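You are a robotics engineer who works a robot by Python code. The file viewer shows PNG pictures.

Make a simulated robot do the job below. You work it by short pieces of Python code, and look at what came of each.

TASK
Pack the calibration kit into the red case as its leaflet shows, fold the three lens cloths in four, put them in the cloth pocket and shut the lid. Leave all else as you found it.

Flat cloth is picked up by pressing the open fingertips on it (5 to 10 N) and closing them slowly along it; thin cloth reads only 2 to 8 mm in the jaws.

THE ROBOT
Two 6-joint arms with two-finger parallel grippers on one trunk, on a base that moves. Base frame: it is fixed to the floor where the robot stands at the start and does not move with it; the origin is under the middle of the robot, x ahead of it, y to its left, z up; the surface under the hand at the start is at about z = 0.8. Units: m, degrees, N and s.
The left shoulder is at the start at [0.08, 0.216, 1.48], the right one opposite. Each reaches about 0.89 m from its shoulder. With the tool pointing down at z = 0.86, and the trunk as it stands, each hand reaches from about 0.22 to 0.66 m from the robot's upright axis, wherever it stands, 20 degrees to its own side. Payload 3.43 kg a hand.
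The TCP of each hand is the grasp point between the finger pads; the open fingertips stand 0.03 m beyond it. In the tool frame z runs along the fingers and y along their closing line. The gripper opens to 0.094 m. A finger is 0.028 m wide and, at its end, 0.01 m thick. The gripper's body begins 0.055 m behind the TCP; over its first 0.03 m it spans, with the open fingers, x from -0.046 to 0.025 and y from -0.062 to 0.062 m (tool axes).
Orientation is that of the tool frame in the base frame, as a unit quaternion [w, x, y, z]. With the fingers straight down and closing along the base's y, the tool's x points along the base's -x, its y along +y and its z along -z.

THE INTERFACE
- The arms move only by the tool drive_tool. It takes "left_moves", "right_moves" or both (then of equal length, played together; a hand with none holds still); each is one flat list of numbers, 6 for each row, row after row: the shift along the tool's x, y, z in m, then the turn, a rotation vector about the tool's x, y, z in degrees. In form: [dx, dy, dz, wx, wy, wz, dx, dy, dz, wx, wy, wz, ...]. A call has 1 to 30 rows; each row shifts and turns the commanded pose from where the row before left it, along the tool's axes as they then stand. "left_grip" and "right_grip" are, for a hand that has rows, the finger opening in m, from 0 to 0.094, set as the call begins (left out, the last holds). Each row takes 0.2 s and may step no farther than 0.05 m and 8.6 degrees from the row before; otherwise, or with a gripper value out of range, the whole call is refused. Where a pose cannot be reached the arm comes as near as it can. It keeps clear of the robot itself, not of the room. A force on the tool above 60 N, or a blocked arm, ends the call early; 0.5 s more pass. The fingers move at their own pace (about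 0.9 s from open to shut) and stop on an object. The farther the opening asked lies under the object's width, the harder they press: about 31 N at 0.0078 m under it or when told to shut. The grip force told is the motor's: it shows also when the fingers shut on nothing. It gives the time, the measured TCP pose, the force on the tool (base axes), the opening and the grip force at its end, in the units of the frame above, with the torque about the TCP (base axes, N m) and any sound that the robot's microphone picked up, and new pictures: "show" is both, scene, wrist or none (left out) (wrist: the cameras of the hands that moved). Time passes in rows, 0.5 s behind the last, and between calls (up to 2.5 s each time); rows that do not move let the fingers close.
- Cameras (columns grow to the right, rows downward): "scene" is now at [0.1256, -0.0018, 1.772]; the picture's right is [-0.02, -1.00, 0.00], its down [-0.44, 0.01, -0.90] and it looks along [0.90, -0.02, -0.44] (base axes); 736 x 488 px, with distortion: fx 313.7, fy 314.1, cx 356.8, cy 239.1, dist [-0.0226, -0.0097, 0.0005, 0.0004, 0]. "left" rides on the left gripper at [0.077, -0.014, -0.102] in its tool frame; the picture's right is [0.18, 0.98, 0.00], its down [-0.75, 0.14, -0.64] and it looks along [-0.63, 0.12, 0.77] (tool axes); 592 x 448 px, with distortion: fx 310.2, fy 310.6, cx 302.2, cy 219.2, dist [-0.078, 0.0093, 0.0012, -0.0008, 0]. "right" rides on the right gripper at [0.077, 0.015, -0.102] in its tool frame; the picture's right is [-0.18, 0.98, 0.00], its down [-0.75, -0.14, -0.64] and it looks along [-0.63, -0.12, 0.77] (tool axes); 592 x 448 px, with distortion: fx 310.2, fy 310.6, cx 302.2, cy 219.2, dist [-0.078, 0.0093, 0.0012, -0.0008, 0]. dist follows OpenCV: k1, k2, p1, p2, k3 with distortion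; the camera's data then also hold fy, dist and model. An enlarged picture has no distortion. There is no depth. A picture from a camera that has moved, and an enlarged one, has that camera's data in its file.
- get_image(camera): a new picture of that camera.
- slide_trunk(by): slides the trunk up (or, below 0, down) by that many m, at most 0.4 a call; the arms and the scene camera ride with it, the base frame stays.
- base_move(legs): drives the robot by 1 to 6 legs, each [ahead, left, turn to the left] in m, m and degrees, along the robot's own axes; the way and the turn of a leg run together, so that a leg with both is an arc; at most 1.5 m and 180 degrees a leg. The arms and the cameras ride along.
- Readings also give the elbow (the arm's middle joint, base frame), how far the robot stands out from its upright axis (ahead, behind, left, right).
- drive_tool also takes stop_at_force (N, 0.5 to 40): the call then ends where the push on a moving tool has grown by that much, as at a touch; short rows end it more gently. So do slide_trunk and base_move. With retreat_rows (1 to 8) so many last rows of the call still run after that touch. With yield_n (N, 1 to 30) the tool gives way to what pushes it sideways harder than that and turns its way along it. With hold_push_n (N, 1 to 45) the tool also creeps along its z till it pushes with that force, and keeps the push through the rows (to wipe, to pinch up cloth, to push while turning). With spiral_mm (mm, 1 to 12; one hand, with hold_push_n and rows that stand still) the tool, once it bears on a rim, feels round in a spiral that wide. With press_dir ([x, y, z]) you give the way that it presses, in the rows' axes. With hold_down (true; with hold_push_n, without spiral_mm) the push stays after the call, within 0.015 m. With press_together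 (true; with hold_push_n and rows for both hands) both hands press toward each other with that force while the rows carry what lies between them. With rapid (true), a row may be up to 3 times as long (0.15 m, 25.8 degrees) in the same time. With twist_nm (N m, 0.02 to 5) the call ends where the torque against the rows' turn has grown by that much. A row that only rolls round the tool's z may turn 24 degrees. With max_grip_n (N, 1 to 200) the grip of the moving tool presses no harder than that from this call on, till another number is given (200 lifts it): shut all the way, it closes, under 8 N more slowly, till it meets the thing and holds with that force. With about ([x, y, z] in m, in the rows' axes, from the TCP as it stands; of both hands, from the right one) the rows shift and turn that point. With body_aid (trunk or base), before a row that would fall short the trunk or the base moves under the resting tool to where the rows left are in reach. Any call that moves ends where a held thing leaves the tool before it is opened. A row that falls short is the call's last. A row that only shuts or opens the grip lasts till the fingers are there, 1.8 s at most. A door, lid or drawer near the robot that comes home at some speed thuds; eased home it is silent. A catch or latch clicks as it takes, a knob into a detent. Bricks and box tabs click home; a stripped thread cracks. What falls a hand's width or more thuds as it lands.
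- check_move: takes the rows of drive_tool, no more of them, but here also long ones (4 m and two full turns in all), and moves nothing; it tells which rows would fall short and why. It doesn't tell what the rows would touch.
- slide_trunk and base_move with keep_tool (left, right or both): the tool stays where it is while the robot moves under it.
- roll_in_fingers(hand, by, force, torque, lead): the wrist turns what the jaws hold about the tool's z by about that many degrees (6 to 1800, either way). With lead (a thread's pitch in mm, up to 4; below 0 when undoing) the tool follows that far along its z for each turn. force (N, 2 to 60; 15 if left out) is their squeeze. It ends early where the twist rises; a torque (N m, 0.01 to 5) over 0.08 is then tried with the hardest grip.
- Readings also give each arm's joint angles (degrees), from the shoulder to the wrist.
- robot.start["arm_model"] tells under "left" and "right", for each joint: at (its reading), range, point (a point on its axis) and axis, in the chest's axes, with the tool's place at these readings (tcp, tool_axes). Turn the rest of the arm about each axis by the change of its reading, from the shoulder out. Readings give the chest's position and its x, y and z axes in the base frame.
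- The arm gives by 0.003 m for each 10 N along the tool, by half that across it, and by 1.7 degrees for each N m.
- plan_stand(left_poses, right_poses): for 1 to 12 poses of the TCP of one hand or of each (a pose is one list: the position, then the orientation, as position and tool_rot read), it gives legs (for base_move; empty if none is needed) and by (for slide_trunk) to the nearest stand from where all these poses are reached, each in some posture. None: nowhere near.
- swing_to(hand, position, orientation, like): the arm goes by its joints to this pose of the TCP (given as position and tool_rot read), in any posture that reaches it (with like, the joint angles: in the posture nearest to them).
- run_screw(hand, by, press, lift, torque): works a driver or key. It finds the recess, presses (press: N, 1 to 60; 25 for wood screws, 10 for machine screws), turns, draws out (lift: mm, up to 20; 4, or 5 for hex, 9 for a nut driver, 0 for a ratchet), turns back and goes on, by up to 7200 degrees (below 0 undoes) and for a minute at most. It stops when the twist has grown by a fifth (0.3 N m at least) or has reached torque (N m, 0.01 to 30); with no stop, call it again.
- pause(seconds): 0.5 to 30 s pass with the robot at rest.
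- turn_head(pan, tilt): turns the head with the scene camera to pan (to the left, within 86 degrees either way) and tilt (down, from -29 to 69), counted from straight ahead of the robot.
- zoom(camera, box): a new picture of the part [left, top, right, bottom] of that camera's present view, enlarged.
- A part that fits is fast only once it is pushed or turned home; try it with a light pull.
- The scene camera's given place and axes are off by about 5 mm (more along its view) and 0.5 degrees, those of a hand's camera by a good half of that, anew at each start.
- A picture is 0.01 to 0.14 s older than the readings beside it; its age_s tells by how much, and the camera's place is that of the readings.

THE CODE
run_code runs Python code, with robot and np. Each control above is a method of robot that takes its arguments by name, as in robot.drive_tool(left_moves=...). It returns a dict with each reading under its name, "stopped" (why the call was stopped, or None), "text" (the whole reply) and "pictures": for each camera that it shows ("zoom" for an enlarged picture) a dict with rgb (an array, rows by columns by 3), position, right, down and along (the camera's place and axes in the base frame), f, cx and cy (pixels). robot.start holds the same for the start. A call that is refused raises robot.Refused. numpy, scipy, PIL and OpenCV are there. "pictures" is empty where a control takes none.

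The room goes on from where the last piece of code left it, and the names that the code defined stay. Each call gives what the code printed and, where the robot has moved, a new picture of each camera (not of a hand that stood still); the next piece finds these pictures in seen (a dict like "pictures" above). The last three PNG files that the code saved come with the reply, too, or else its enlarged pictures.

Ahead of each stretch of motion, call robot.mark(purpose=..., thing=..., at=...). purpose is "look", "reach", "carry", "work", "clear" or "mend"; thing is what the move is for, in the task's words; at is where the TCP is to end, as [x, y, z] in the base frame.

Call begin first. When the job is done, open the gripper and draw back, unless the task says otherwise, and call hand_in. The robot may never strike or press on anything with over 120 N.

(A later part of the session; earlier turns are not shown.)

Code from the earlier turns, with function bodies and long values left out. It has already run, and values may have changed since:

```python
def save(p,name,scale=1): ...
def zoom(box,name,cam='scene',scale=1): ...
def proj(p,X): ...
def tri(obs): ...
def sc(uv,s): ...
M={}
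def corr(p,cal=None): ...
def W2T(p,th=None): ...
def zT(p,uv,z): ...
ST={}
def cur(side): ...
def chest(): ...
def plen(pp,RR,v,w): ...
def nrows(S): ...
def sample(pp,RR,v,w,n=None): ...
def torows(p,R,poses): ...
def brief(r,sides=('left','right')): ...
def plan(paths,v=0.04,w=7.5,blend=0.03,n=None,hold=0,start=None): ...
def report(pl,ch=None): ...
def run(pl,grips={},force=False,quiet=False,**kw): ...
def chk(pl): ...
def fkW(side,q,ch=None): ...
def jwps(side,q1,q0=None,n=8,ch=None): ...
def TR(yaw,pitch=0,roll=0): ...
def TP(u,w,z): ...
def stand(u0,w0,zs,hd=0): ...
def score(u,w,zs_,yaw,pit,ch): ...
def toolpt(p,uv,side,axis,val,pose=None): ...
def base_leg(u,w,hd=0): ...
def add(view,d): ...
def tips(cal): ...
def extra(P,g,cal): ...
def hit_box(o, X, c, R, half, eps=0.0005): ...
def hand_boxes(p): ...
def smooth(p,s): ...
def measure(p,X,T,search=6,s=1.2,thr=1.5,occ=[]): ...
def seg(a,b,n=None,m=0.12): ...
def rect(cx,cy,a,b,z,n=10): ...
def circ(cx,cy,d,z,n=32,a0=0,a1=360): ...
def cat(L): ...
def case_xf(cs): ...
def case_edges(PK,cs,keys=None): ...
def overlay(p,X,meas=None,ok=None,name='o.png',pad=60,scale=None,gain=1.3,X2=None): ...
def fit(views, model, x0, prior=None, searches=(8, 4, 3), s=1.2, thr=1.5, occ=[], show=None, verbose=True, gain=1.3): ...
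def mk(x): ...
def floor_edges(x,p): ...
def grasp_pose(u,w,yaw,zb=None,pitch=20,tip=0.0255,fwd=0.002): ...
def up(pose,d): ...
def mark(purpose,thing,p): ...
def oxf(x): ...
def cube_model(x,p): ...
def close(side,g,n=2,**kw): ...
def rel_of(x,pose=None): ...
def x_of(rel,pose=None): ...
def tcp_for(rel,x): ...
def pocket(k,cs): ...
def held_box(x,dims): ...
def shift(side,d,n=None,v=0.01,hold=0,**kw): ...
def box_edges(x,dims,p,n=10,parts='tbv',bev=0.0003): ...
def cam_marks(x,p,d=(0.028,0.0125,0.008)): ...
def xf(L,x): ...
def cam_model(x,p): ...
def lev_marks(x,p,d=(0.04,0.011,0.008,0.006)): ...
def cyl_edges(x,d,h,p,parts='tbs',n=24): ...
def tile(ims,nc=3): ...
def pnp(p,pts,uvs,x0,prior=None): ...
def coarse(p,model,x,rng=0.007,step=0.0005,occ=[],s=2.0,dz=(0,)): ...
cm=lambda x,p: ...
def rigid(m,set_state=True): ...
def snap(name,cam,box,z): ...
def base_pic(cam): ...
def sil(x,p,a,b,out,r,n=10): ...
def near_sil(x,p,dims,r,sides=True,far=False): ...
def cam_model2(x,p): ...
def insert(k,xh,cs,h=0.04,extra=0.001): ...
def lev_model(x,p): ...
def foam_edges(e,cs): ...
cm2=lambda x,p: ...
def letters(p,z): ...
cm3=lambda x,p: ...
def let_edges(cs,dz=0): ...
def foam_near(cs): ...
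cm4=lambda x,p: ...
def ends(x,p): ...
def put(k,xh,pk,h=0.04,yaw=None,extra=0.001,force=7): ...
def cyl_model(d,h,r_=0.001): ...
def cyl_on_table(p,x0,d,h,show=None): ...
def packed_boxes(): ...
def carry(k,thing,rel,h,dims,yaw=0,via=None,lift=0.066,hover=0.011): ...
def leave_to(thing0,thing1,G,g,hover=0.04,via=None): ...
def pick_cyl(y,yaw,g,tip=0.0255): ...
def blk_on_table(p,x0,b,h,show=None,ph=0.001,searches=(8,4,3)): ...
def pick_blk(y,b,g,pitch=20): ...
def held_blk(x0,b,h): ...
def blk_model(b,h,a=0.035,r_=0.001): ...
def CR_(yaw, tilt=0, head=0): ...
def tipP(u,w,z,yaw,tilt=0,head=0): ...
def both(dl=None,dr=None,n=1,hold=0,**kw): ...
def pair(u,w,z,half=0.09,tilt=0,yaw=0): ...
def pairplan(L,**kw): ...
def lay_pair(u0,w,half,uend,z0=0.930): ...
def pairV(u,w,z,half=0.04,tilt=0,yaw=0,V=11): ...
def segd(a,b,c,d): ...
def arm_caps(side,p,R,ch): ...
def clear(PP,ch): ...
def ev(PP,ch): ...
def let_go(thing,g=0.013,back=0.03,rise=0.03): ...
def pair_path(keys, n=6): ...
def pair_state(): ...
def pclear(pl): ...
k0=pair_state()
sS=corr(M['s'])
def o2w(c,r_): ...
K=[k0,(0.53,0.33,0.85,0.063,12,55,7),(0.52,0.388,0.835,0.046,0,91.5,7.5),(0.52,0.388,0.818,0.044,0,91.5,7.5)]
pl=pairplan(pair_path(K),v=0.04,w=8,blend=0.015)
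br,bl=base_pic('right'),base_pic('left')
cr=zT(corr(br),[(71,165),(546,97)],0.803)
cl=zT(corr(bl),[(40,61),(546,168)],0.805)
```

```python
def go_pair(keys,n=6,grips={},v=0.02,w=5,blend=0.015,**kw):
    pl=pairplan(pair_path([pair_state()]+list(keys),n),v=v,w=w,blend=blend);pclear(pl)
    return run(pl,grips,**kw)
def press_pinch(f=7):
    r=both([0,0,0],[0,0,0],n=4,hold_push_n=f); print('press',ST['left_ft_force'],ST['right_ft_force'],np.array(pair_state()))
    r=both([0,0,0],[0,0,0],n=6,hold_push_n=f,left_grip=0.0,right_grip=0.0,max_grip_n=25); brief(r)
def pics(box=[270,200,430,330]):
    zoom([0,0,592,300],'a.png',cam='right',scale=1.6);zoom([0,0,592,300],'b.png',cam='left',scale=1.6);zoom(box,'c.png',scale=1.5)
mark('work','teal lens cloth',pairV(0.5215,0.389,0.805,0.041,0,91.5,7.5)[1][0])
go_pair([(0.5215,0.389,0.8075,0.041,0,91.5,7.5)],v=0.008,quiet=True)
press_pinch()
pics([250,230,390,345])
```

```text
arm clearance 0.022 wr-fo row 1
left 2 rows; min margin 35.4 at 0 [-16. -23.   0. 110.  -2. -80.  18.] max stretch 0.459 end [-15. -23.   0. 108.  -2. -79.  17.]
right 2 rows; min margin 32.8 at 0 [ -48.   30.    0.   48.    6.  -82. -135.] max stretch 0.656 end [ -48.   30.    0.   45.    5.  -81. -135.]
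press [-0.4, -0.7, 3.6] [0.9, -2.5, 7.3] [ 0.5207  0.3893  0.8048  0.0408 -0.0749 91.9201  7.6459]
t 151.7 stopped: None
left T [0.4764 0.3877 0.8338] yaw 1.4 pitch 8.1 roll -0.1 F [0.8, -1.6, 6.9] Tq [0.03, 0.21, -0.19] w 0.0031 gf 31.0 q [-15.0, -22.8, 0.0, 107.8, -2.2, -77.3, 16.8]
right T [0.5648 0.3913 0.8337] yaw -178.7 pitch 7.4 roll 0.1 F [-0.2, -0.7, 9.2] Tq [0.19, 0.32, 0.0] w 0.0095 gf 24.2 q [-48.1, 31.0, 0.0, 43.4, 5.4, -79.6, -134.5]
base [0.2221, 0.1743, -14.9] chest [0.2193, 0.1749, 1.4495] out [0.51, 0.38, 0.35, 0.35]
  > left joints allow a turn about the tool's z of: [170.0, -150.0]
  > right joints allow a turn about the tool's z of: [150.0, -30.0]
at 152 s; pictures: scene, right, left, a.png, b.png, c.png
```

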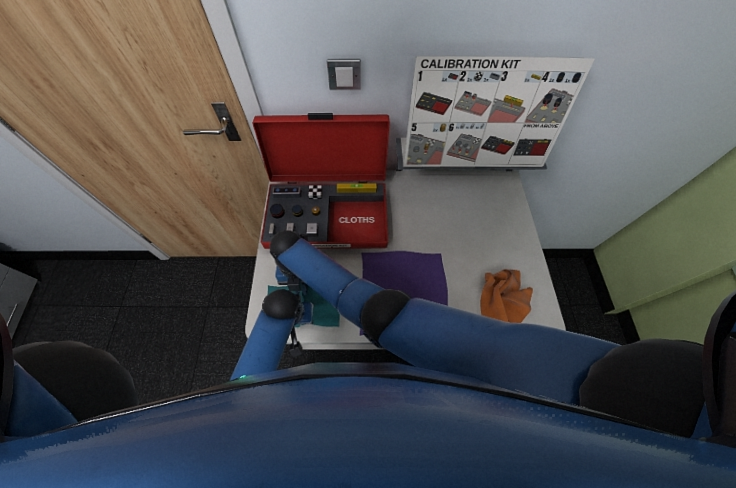

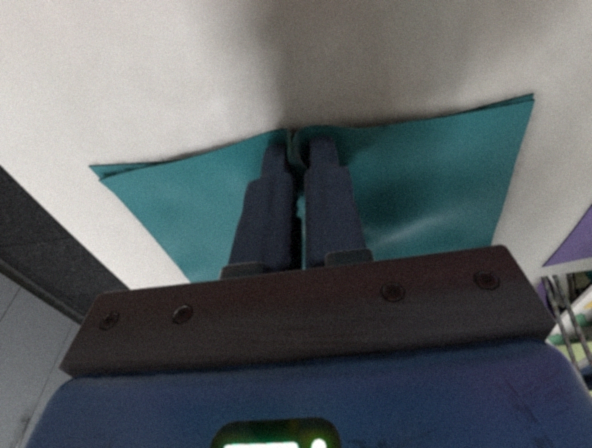

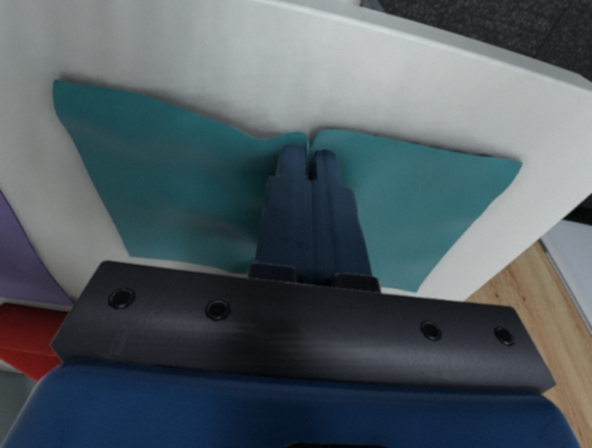

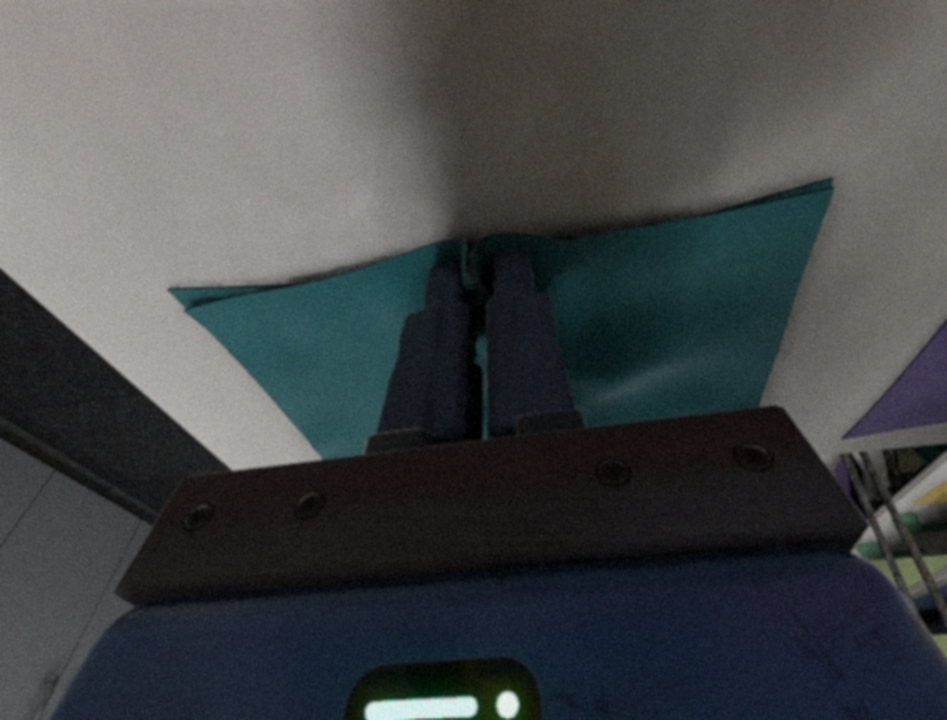

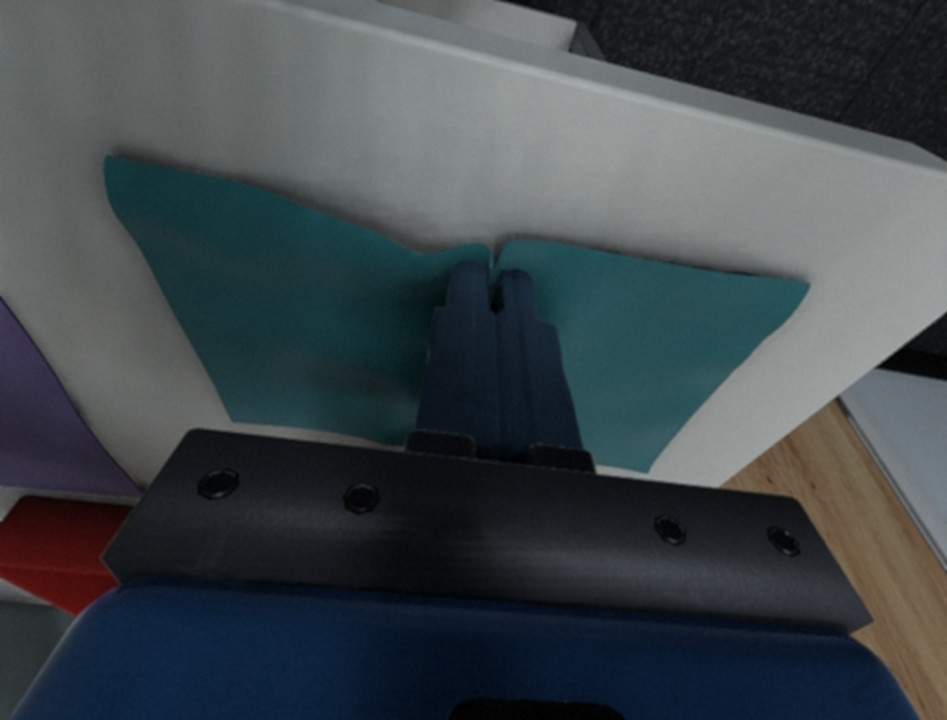

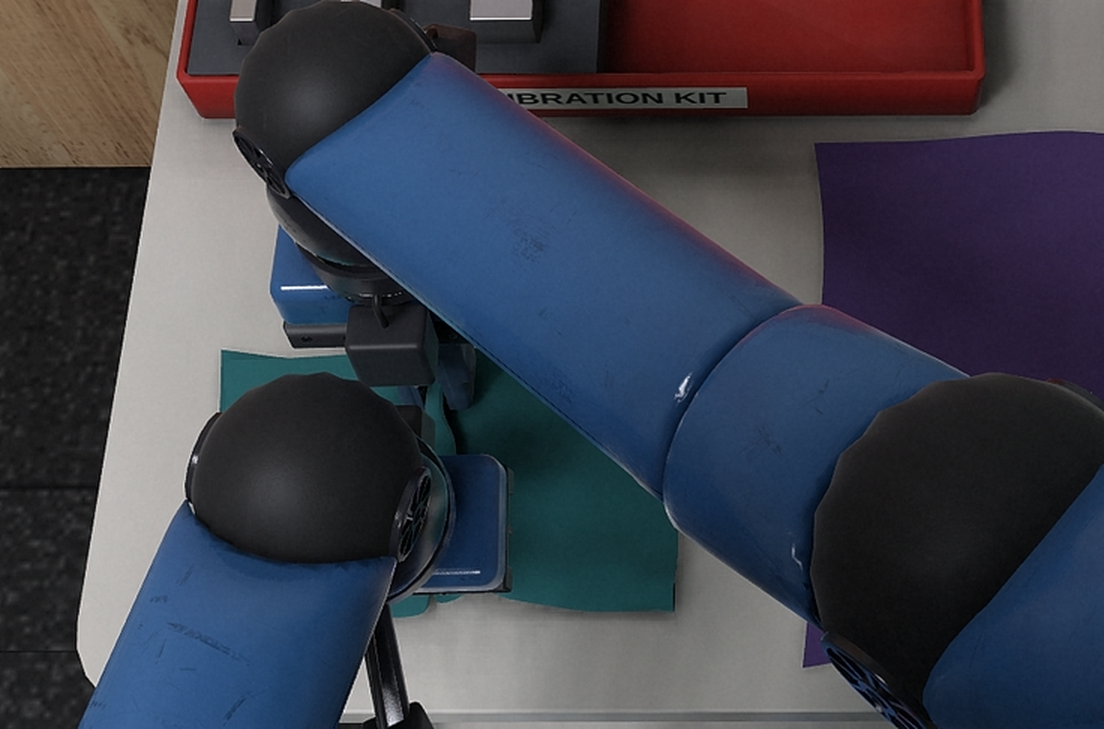

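```python
def zoomg(box,name,cam,gain=2.5,scale=1.6):
    p=robot.zoom(camera=cam,box=box)['pictures']['zoom']
    im=(255*(p['rgb']/255.)**(1/gain)).astype(np.uint8); save(im,name,scale); return p
zoomg([245,105,355,188],'a.png','right',1.8);zoomg([255,110,365,193],'b.png','left',1.8);zoomg([285,275,335,315],'c.png','scene',1.8);
```

```text
at 152 s; pictures: a.png, b.png, c.png
```

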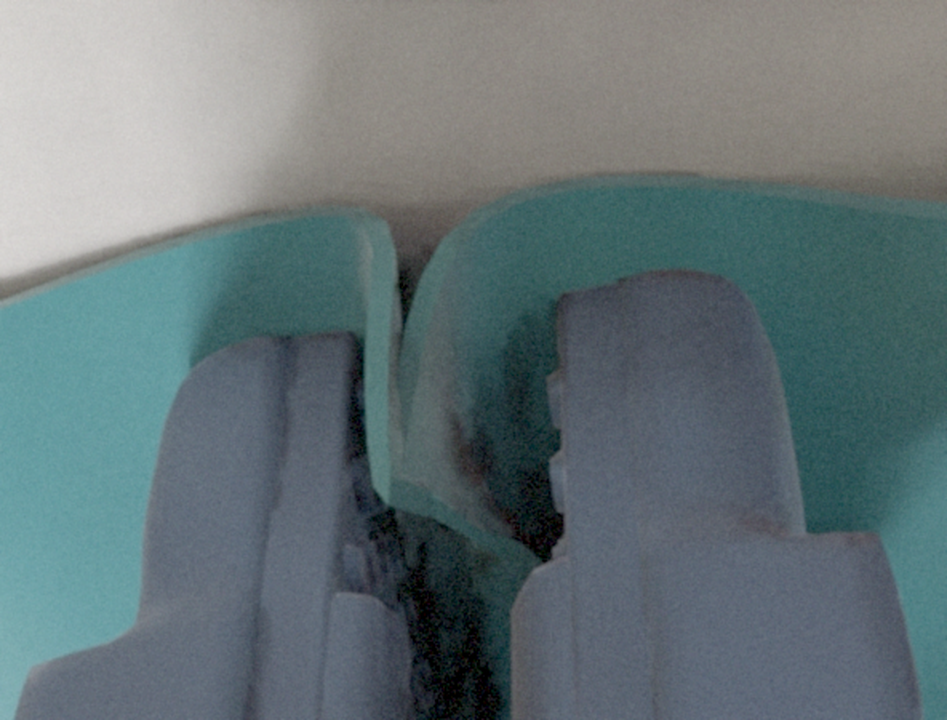

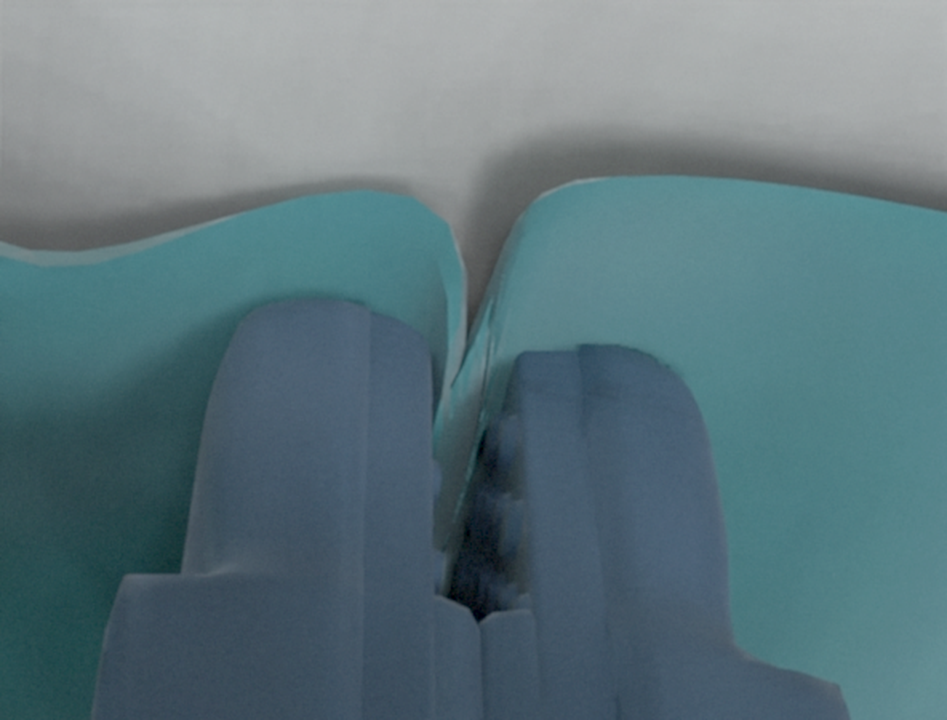

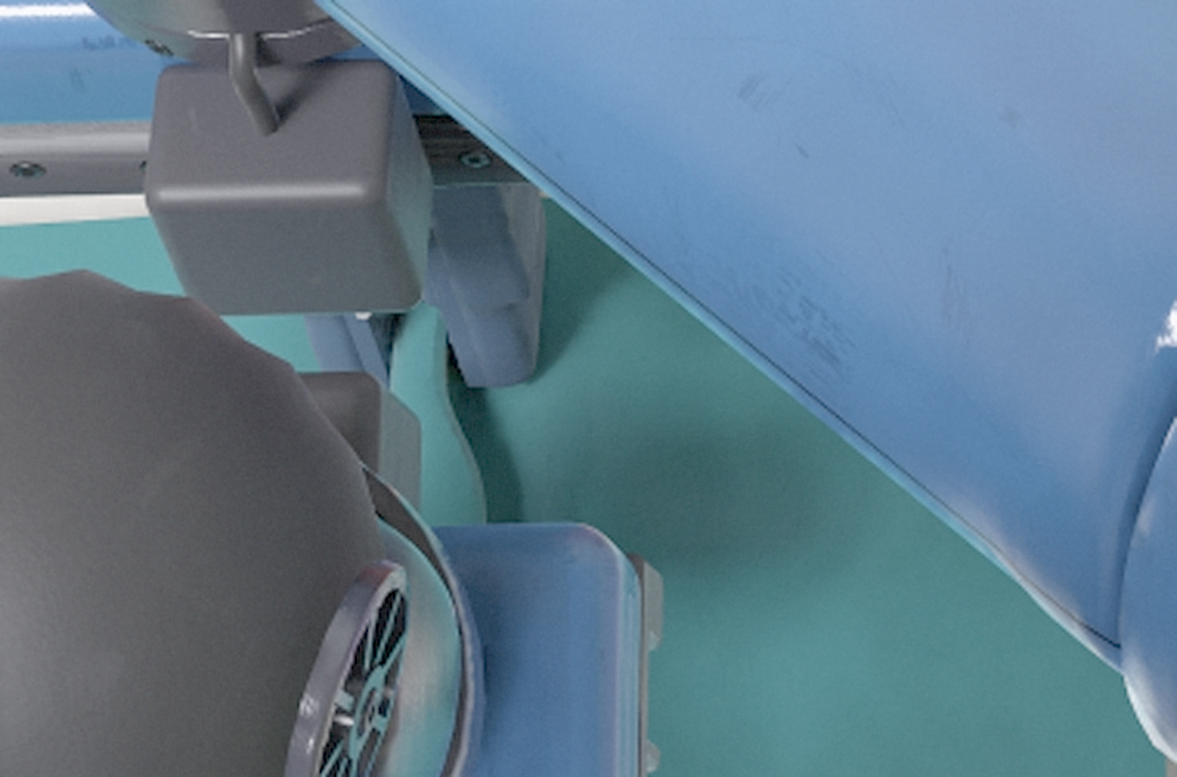

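```python
r=both([0,0,0],[0,0,0],n=2,left_grip=0.0,right_grip=0.0,max_grip_n=200); brief(r)
zoomg([245,105,355,188],'a.png','right',1.8);
```

```text
t 152.2 stopped: None
left T [0.4764 0.3877 0.8338] yaw 1.4 pitch 8.1 roll -0.1 F [0.7, -1.7, 7.5] Tq [0.06, 0.21, -0.19] w 0.0031 gf 30.6 q [-15.0, -22.8, 0.0, 107.8, -2.2, -77.2, 16.8]
right T [0.5648 0.3913 0.8337] yaw -178.7 pitch 7.4 roll 0.1 F [0.0, -0.6, 8.1] Tq [0.16, 0.32, 0.0] w 0.0095 gf 24.2 q [-48.1, 31.0, 0.0, 43.4, 5.4, -79.6, -134.5]
base [0.2221, 0.1743, -14.9] chest [0.2192, 0.1749, 1.4495] out [0.51, 0.38, 0.35, 0.35]
  > left joints allow a turn about the tool's z of: [170.0, -150.0]
  > right joints allow a turn about the tool's z of: [150.0, -30.0]
at 152 s; pictures: scene, a.png
```

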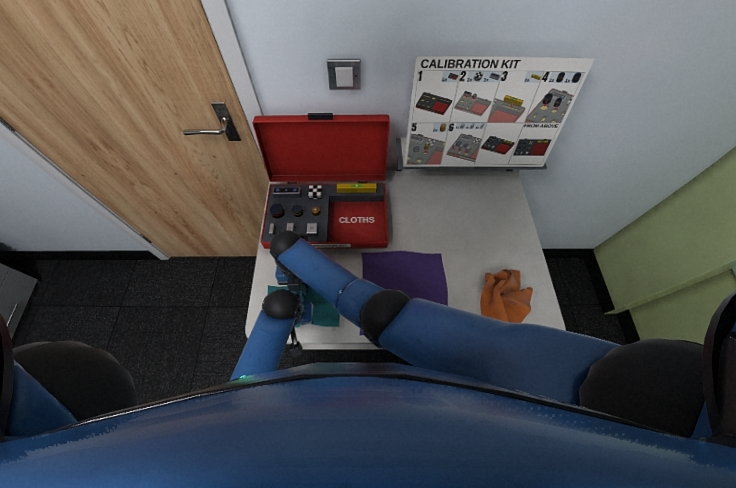

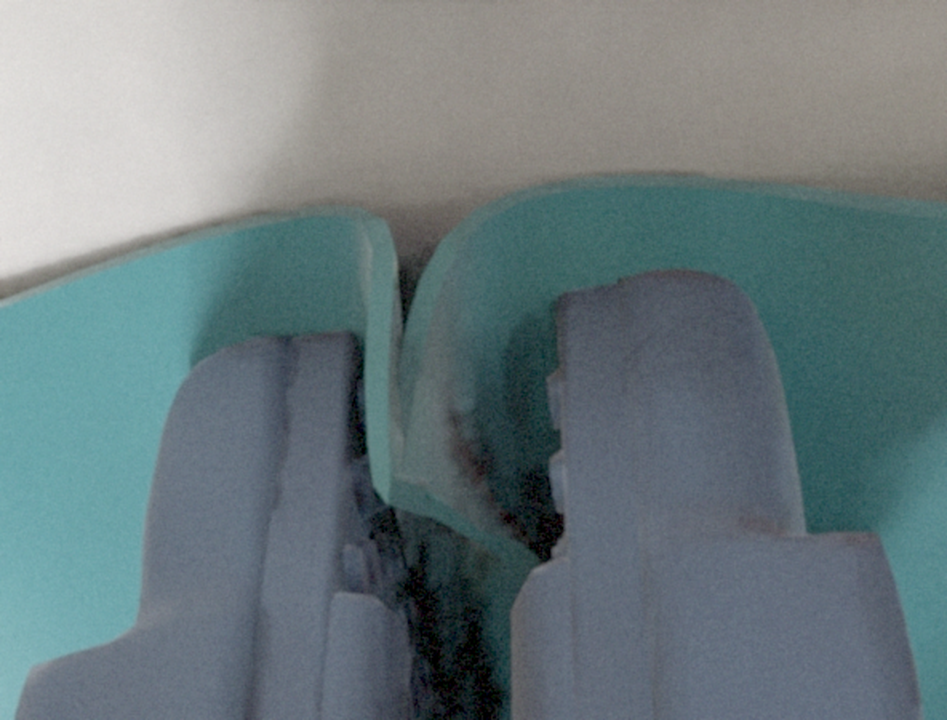

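```python
k=pair_state();print(np.array(k))
mark('carry','teal lens cloth',pairV(0.745,0.231,0.82,0.041,22,0,7.5)[1][0])
go_pair([(k[0],k[1],0.85,k[3],0,k[5],k[6])],v=0.015)
pics([250,230,390,345])
```

```text
[ 0.5208  0.3895  0.804   0.0402 -0.0763 92.37    7.7357]
arm clearance 0.017 wr-fo row 4
left 5 rows; min margin 29.3 at 4 [-15. -23.   0. 117.  -2. -86.  17.] max stretch 0.457 end [-15. -23.   0. 117.  -2. -86.  17.]
right 5 rows; min margin 24.5 at 4 [ -48.   28.    0.   57.    6.  -91. -135.] max stretch 0.657 end [ -48.   28.    0.   57.    6.  -91. -135.]
t 154.4 stopped: None
left T [0.477  0.3882 0.8769] yaw 2.6 pitch 7.2 roll -0.2 F [-0.4, 0.0, -0.8] Tq [0.06, 0.01, -0.06] w 0.0031 gf 30.3 q [-14.9, -23.3, 0.0, 116.1, -2.0, -85.9, 17.5]
right T [0.5651 0.3912 0.8757] yaw -177.7 pitch 7.7 roll 0.0 F [-0.1, -0.8, -1.9] Tq [0.13, 0.08, -0.11] w 0.0092 gf 24.3 q [-48.0, 27.8, 0.0, 56.8, 5.4, -90.0, -134.4]
base [0.2221, 0.1743, -14.9] chest [0.2209, 0.1754, 1.4494] out [0.52, 0.38, 0.35, 0.35]
  > left joints allow a turn about the tool's z of: [170.0, -150.0]
  > right joints allow a turn about the tool's z of: [150.0, -30.0]
at 154 s; pictures: scene, right, left, a.png, b.png, c.png
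```

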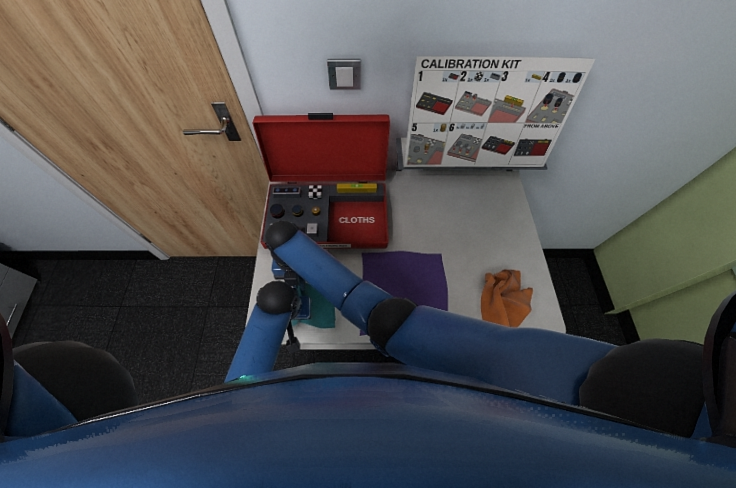

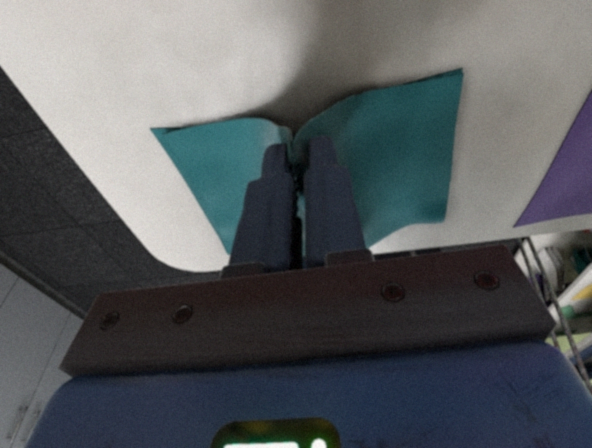

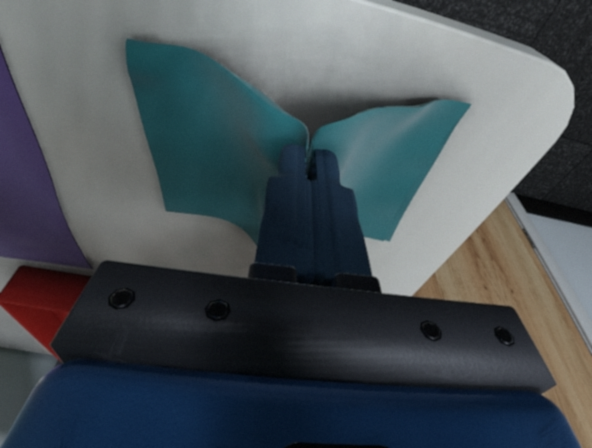

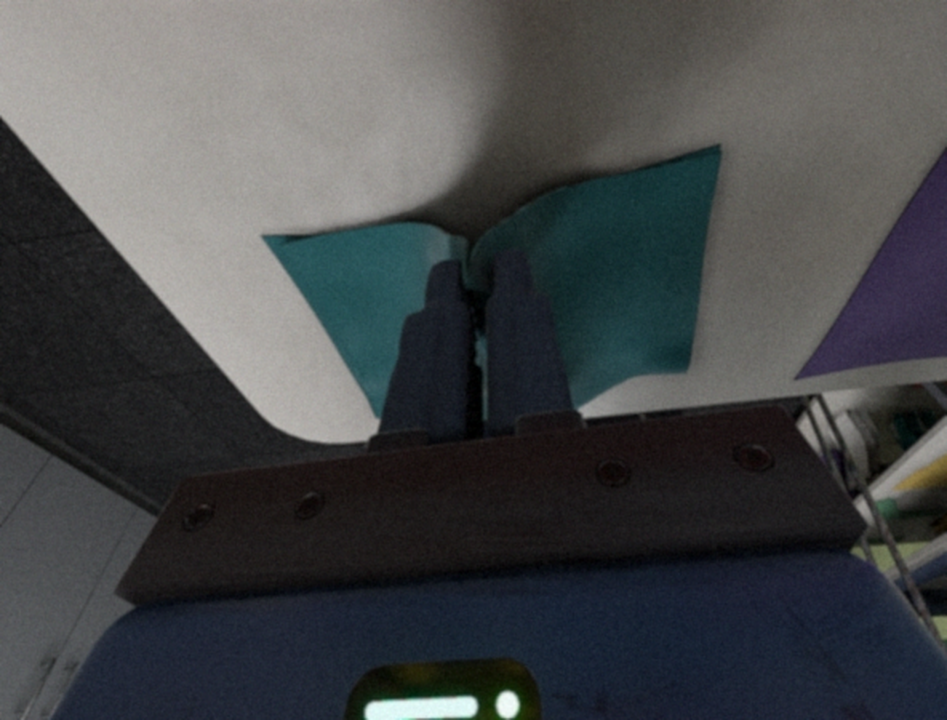

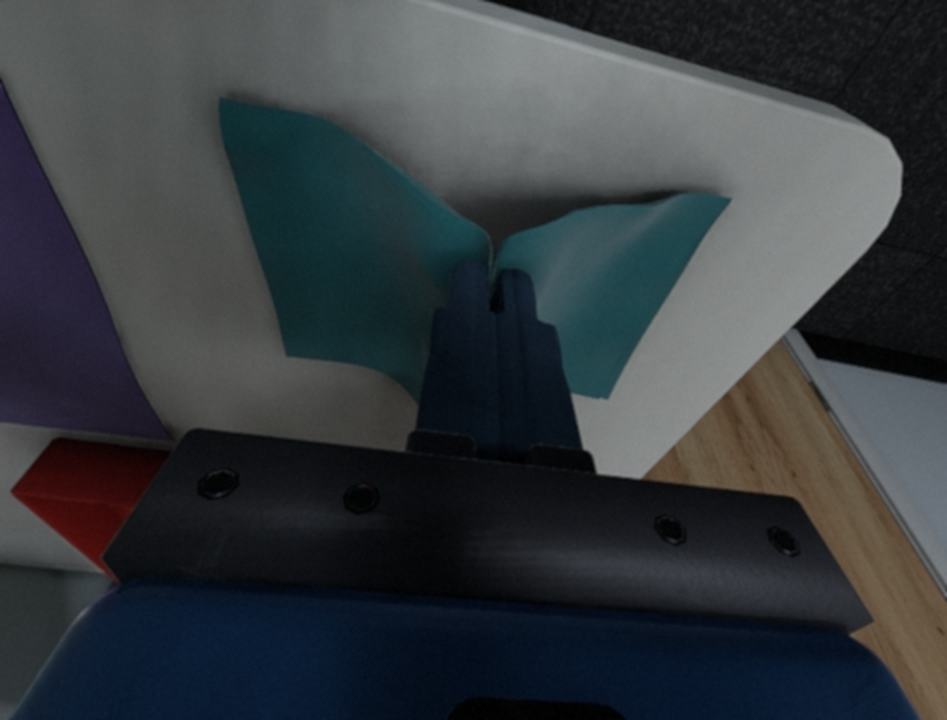

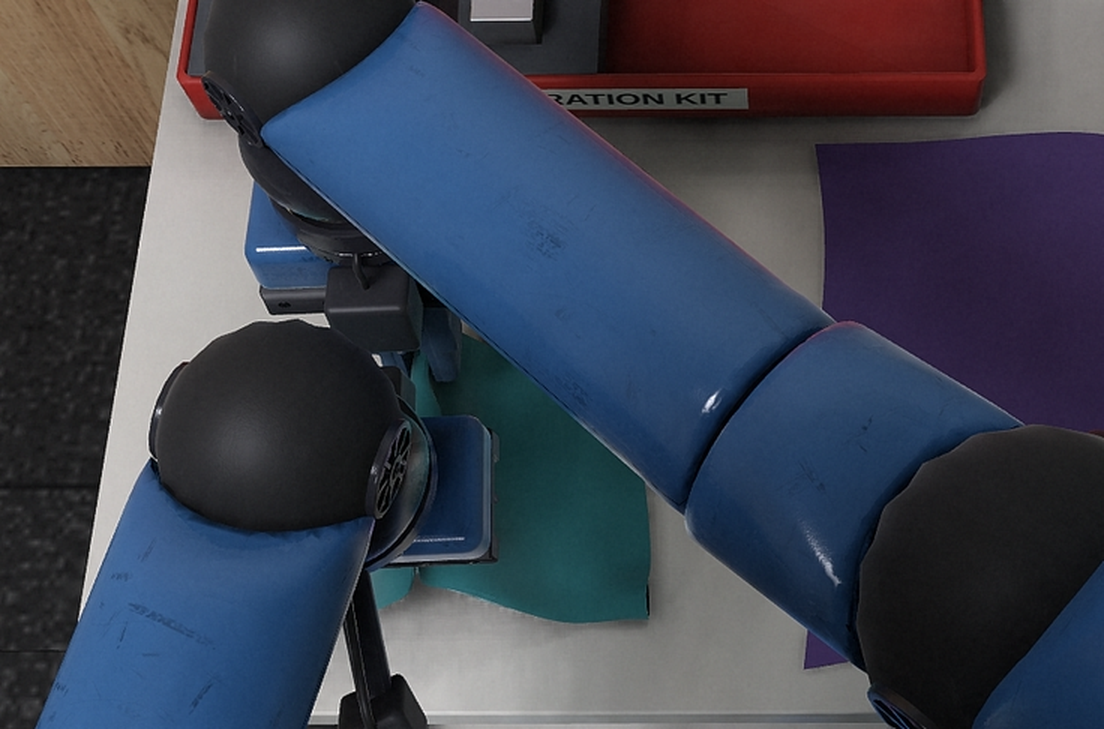

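```python
K=[(0.525,0.385,0.92,0.0385,0,88,9),(0.60,0.305,0.975,0.0385,4,55,9),(0.74,0.24,0.98,0.0385,11,15,9),(0.84,0.231,0.962,0.0385,15,0,9)]
pl=pairplan(pair_path([pair_state()]+K),v=0.028,w=6,blend=0.03);report(pl);pclear(pl);chk(pl)
r=run(pl);print(np.array(pair_state()))
pics([290,130,430,260])
```

```text
left 20 rows; min margin 6.2 at 8 [ -21.   -3.    0.  122.   -2. -109.  -18.] max stretch 0.608 end [-14.  33.   0.  67.   5. -83. -77.]
right 20 rows; min margin 4.0 at 8 [ -30.   20.    0.   91.   11. -111. -111.] max stretch 0.625 end [-15.  34.   0.  66.   5. -83. -76.]
arm clearance 0.017 wr-fo row 0
every row is in reach
left 20 rows; min margin 6.2 at 8 [ -21.   -3.    0.  122.   -2. -109.  -18.] max stretch 0.608 end [-14.  33.   0.  67.   5. -83. -77.]
right 20 rows; min margin 4.0 at 8 [ -30.   20.    0.   91.   11. -111. -111.] max stretch 0.625 end [-15.  34.   0.  66.   5. -83. -76.]
t 158.9 stopped: None
left T [0.8316 0.2723 0.9918] yaw -90.1 pitch 8.6 roll 15.1 F [0.4, -0.4, -0.4] Tq [0.05, 0.14, -0.11] w 0.0031 gf 31.5 q [-14.5, 33.0, 0.0, 67.6, 4.9, -83.8, -76.6]
right T [0.8339 0.1877 0.9905] yaw 90.3 pitch 8.6 roll -14.7 F [1.2, -0.2, -1.8] Tq [0.13, 0.2, 0.05] w 0.0031 gf 4.6 q [-15.3, 34.1, 0.0, 65.6, 4.9, -83.2, -76.1]
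base [0.2222, 0.1743, -14.9] chest [0.2213, 0.1751, 1.4494] out [0.7, 0.38, 0.35, 0.35]
  > left joints allow a turn about the tool's z of: [90.0, -150.0]
  > right joints allow a turn about the tool's z of: [150.0, -90.0]
[ 0.8404  0.23    0.9625  0.0377 14.8955  1.5796  8.9498]
at 160 s; pictures: scene, right, left, a.png, b.png, c.png
```

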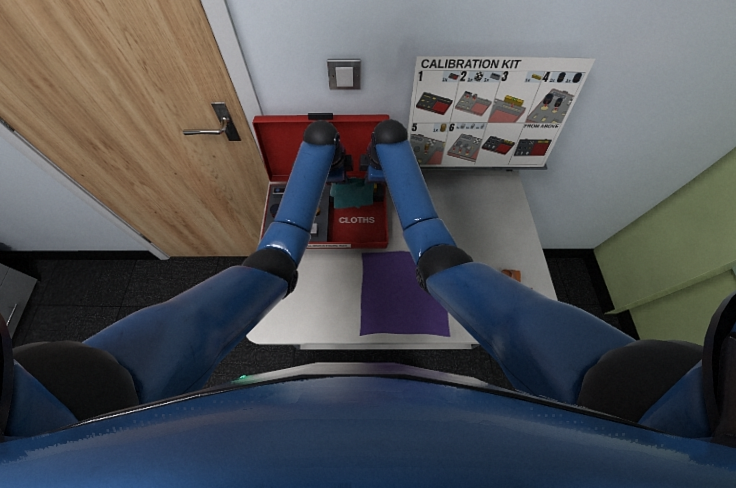

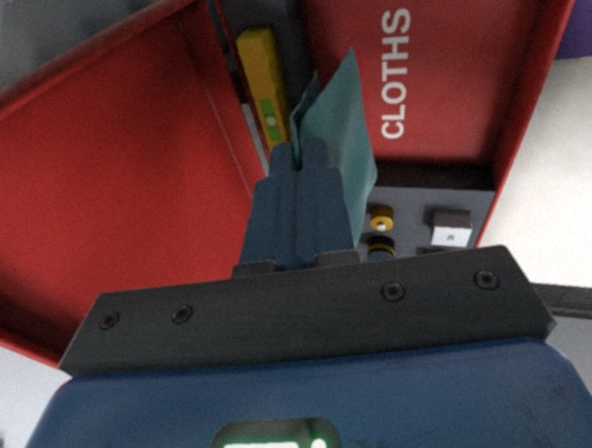

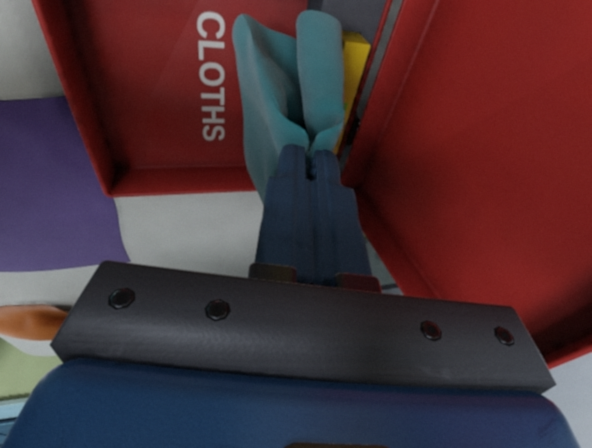

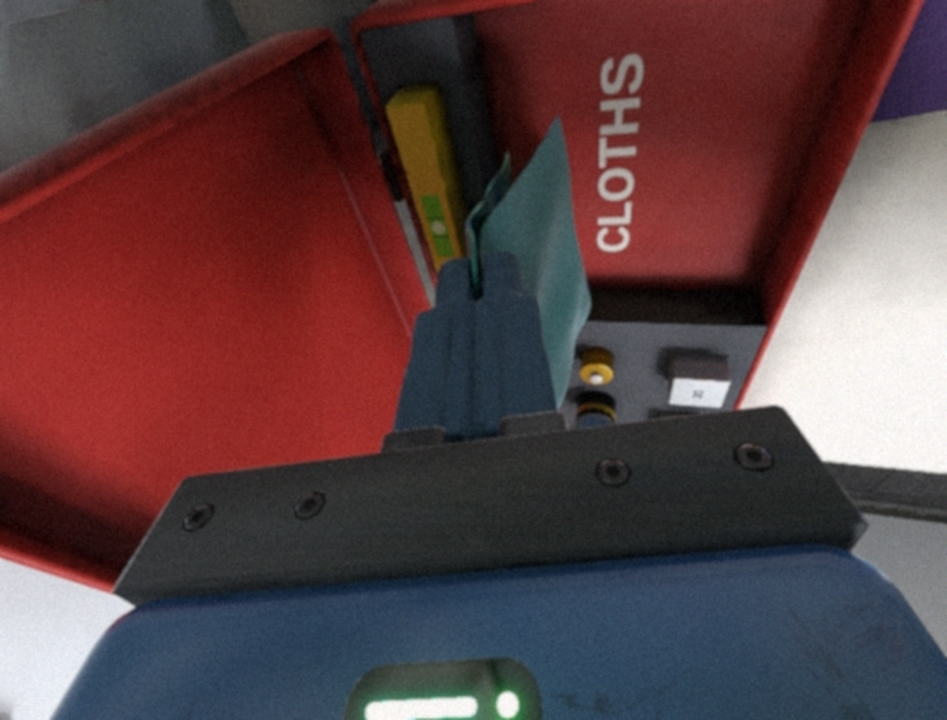

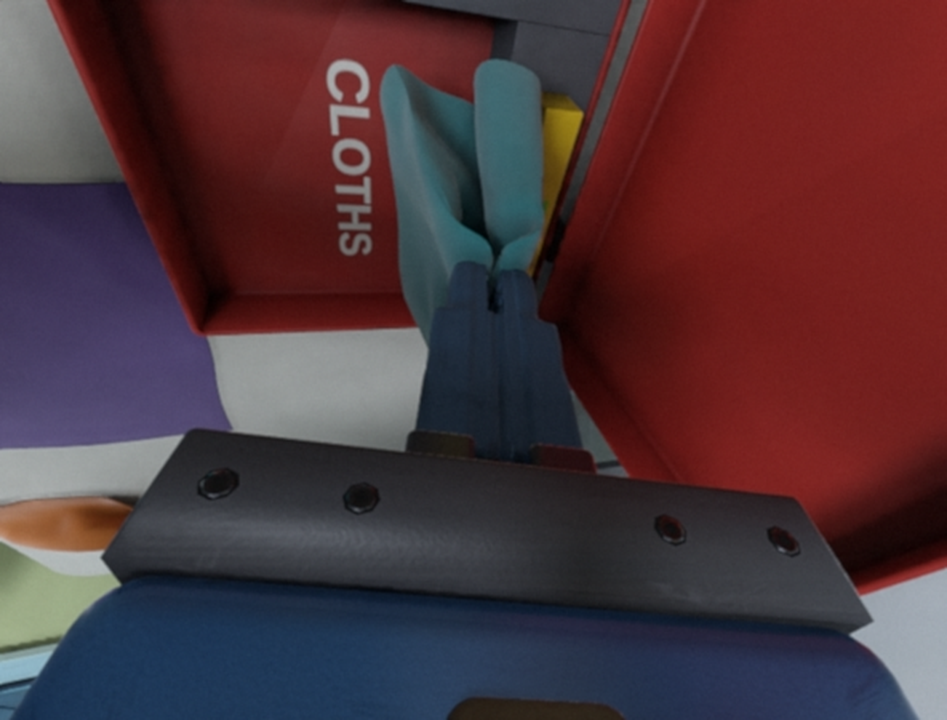

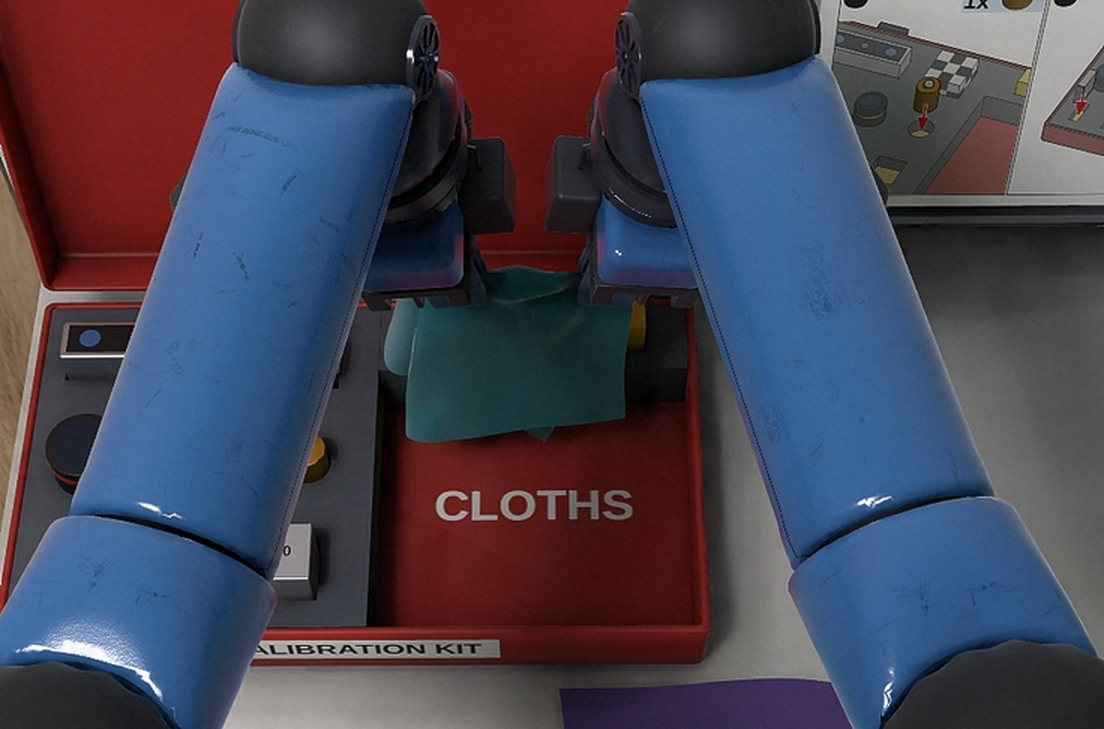

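```python
za=zoomg([250,30,410,180],'a.png','right',1.8,2);zb=zoomg([200,0,400,190],'b.png','left',1.6,2);zc=zoomg([325,168,390,214],'c.png','scene',1.8);
za['cam']='right';zb['cam']='left';zc['cam']='scene';za['tcp']=cur('right');zb['tcp']=cur('left');rigid(za);rigid(zb);
```

```text
at 160 s; pictures: a.png, b.png, c.png
```

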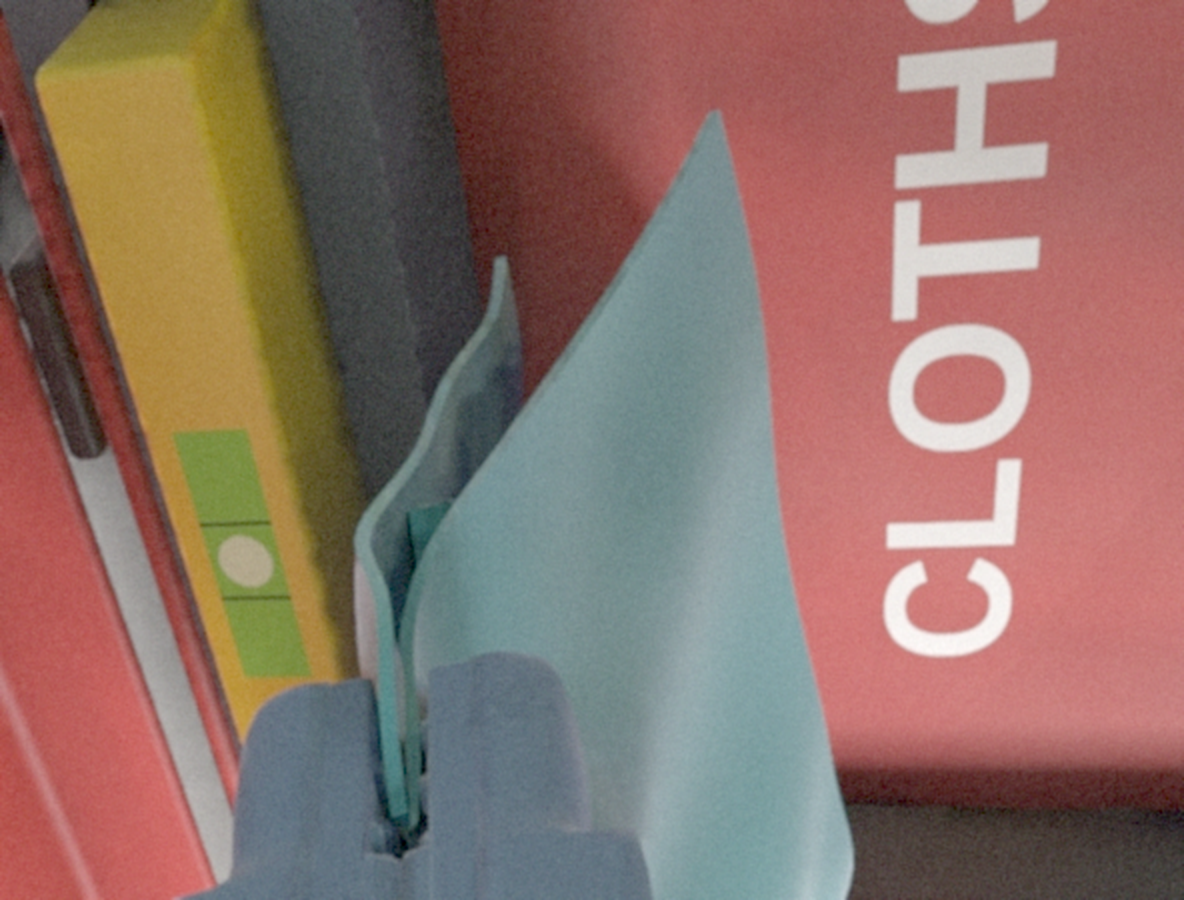

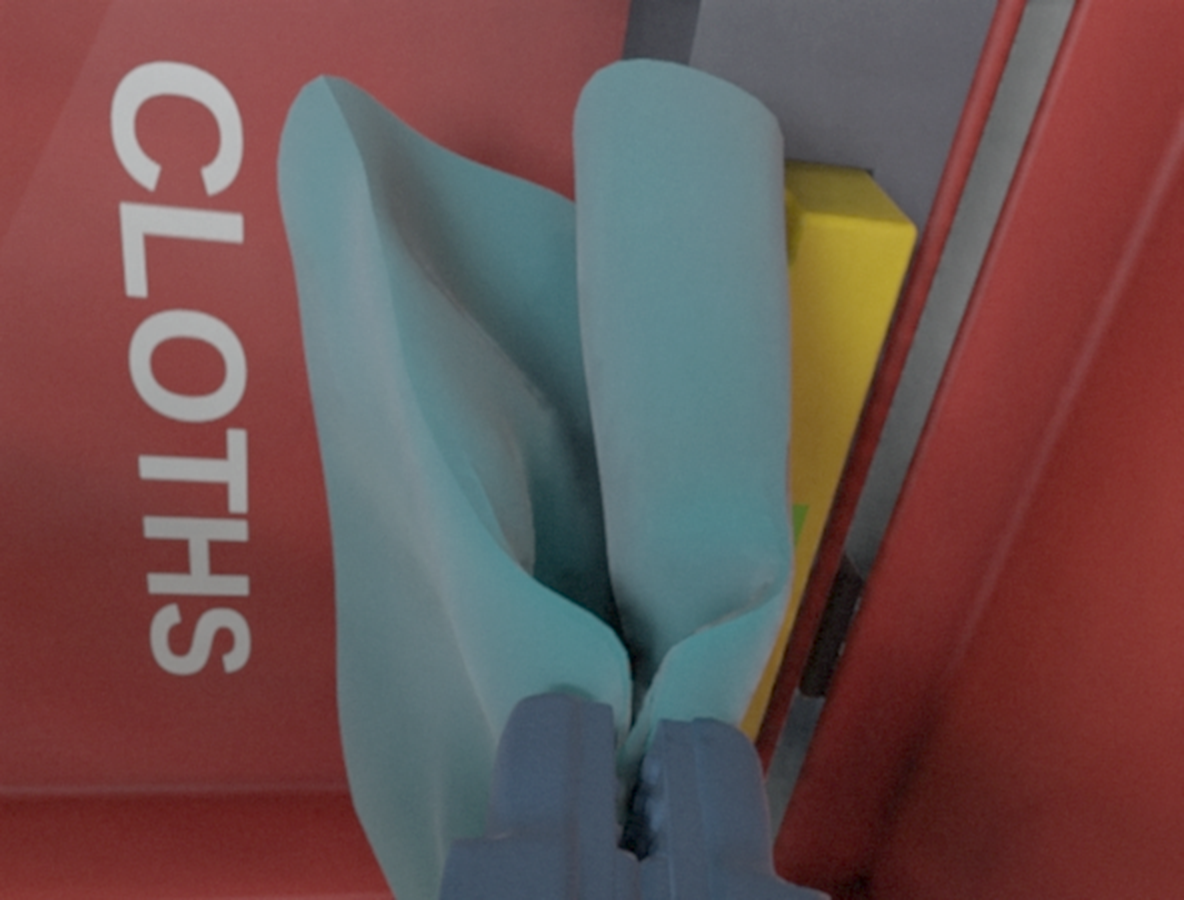

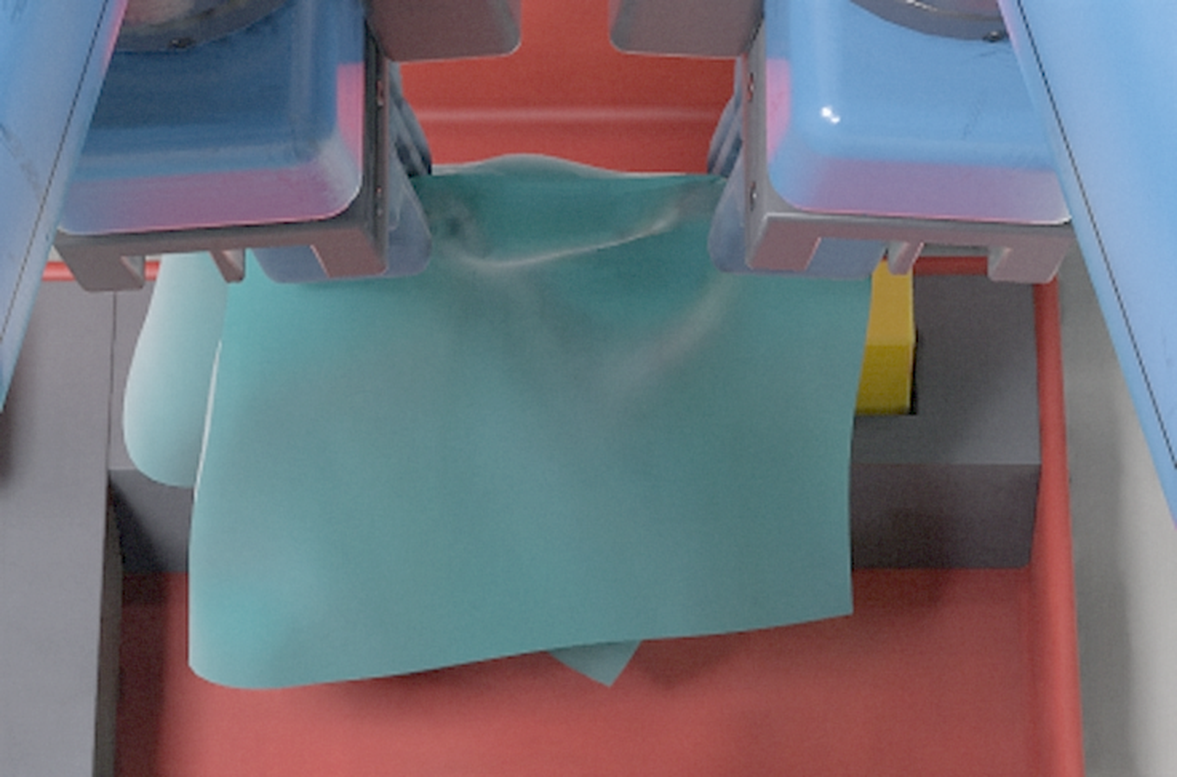

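```python
A_,B_,C_=corr(za),corr(zb),corr(zc)
def T2(*obs):
    X,res=tri([(p,sc(uv,s)) for p,uv,s in obs]); return W2T(X),np.round(res*1000,1)
print('near right corner',T2((A_,(717,110),2),(C_,(852,613),1.6)))
print('low corner vs far strip tip',T2((A_,(500,258),2),(C_,(610,687),1.6)))
print('low corner vs inner thing',T2((A_,(412,508),2),(C_,(610,687),1.6)))
print('near crease end',T2((B_,(322,75),2),(C_,(192,665),1.6)))
print('far crease end',T2((B_,(640,60),2),(C_,(128,430),1.6)))
zd=zoomg([285,70,335,150],'a.png','right',1.8,2)
```

```text
near right corner (array([0.8302, 0.178 , 0.8547]), array([0.1, 0.1]))
low corner vs far strip tip (array([0.8772, 0.2272, 0.7671]), array([6., 6.]))
low corner vs inner thing (array([0.8663, 0.2332, 0.816 ]), array([24.6, 24.6]))
near crease end (array([0.819 , 0.3029, 0.8537]), array([0.9, 0.9]))
far crease end (array([0.8558, 0.3149, 0.8767]), array([1.5, 1.5]))
at 160 s; pictures: a.png
```

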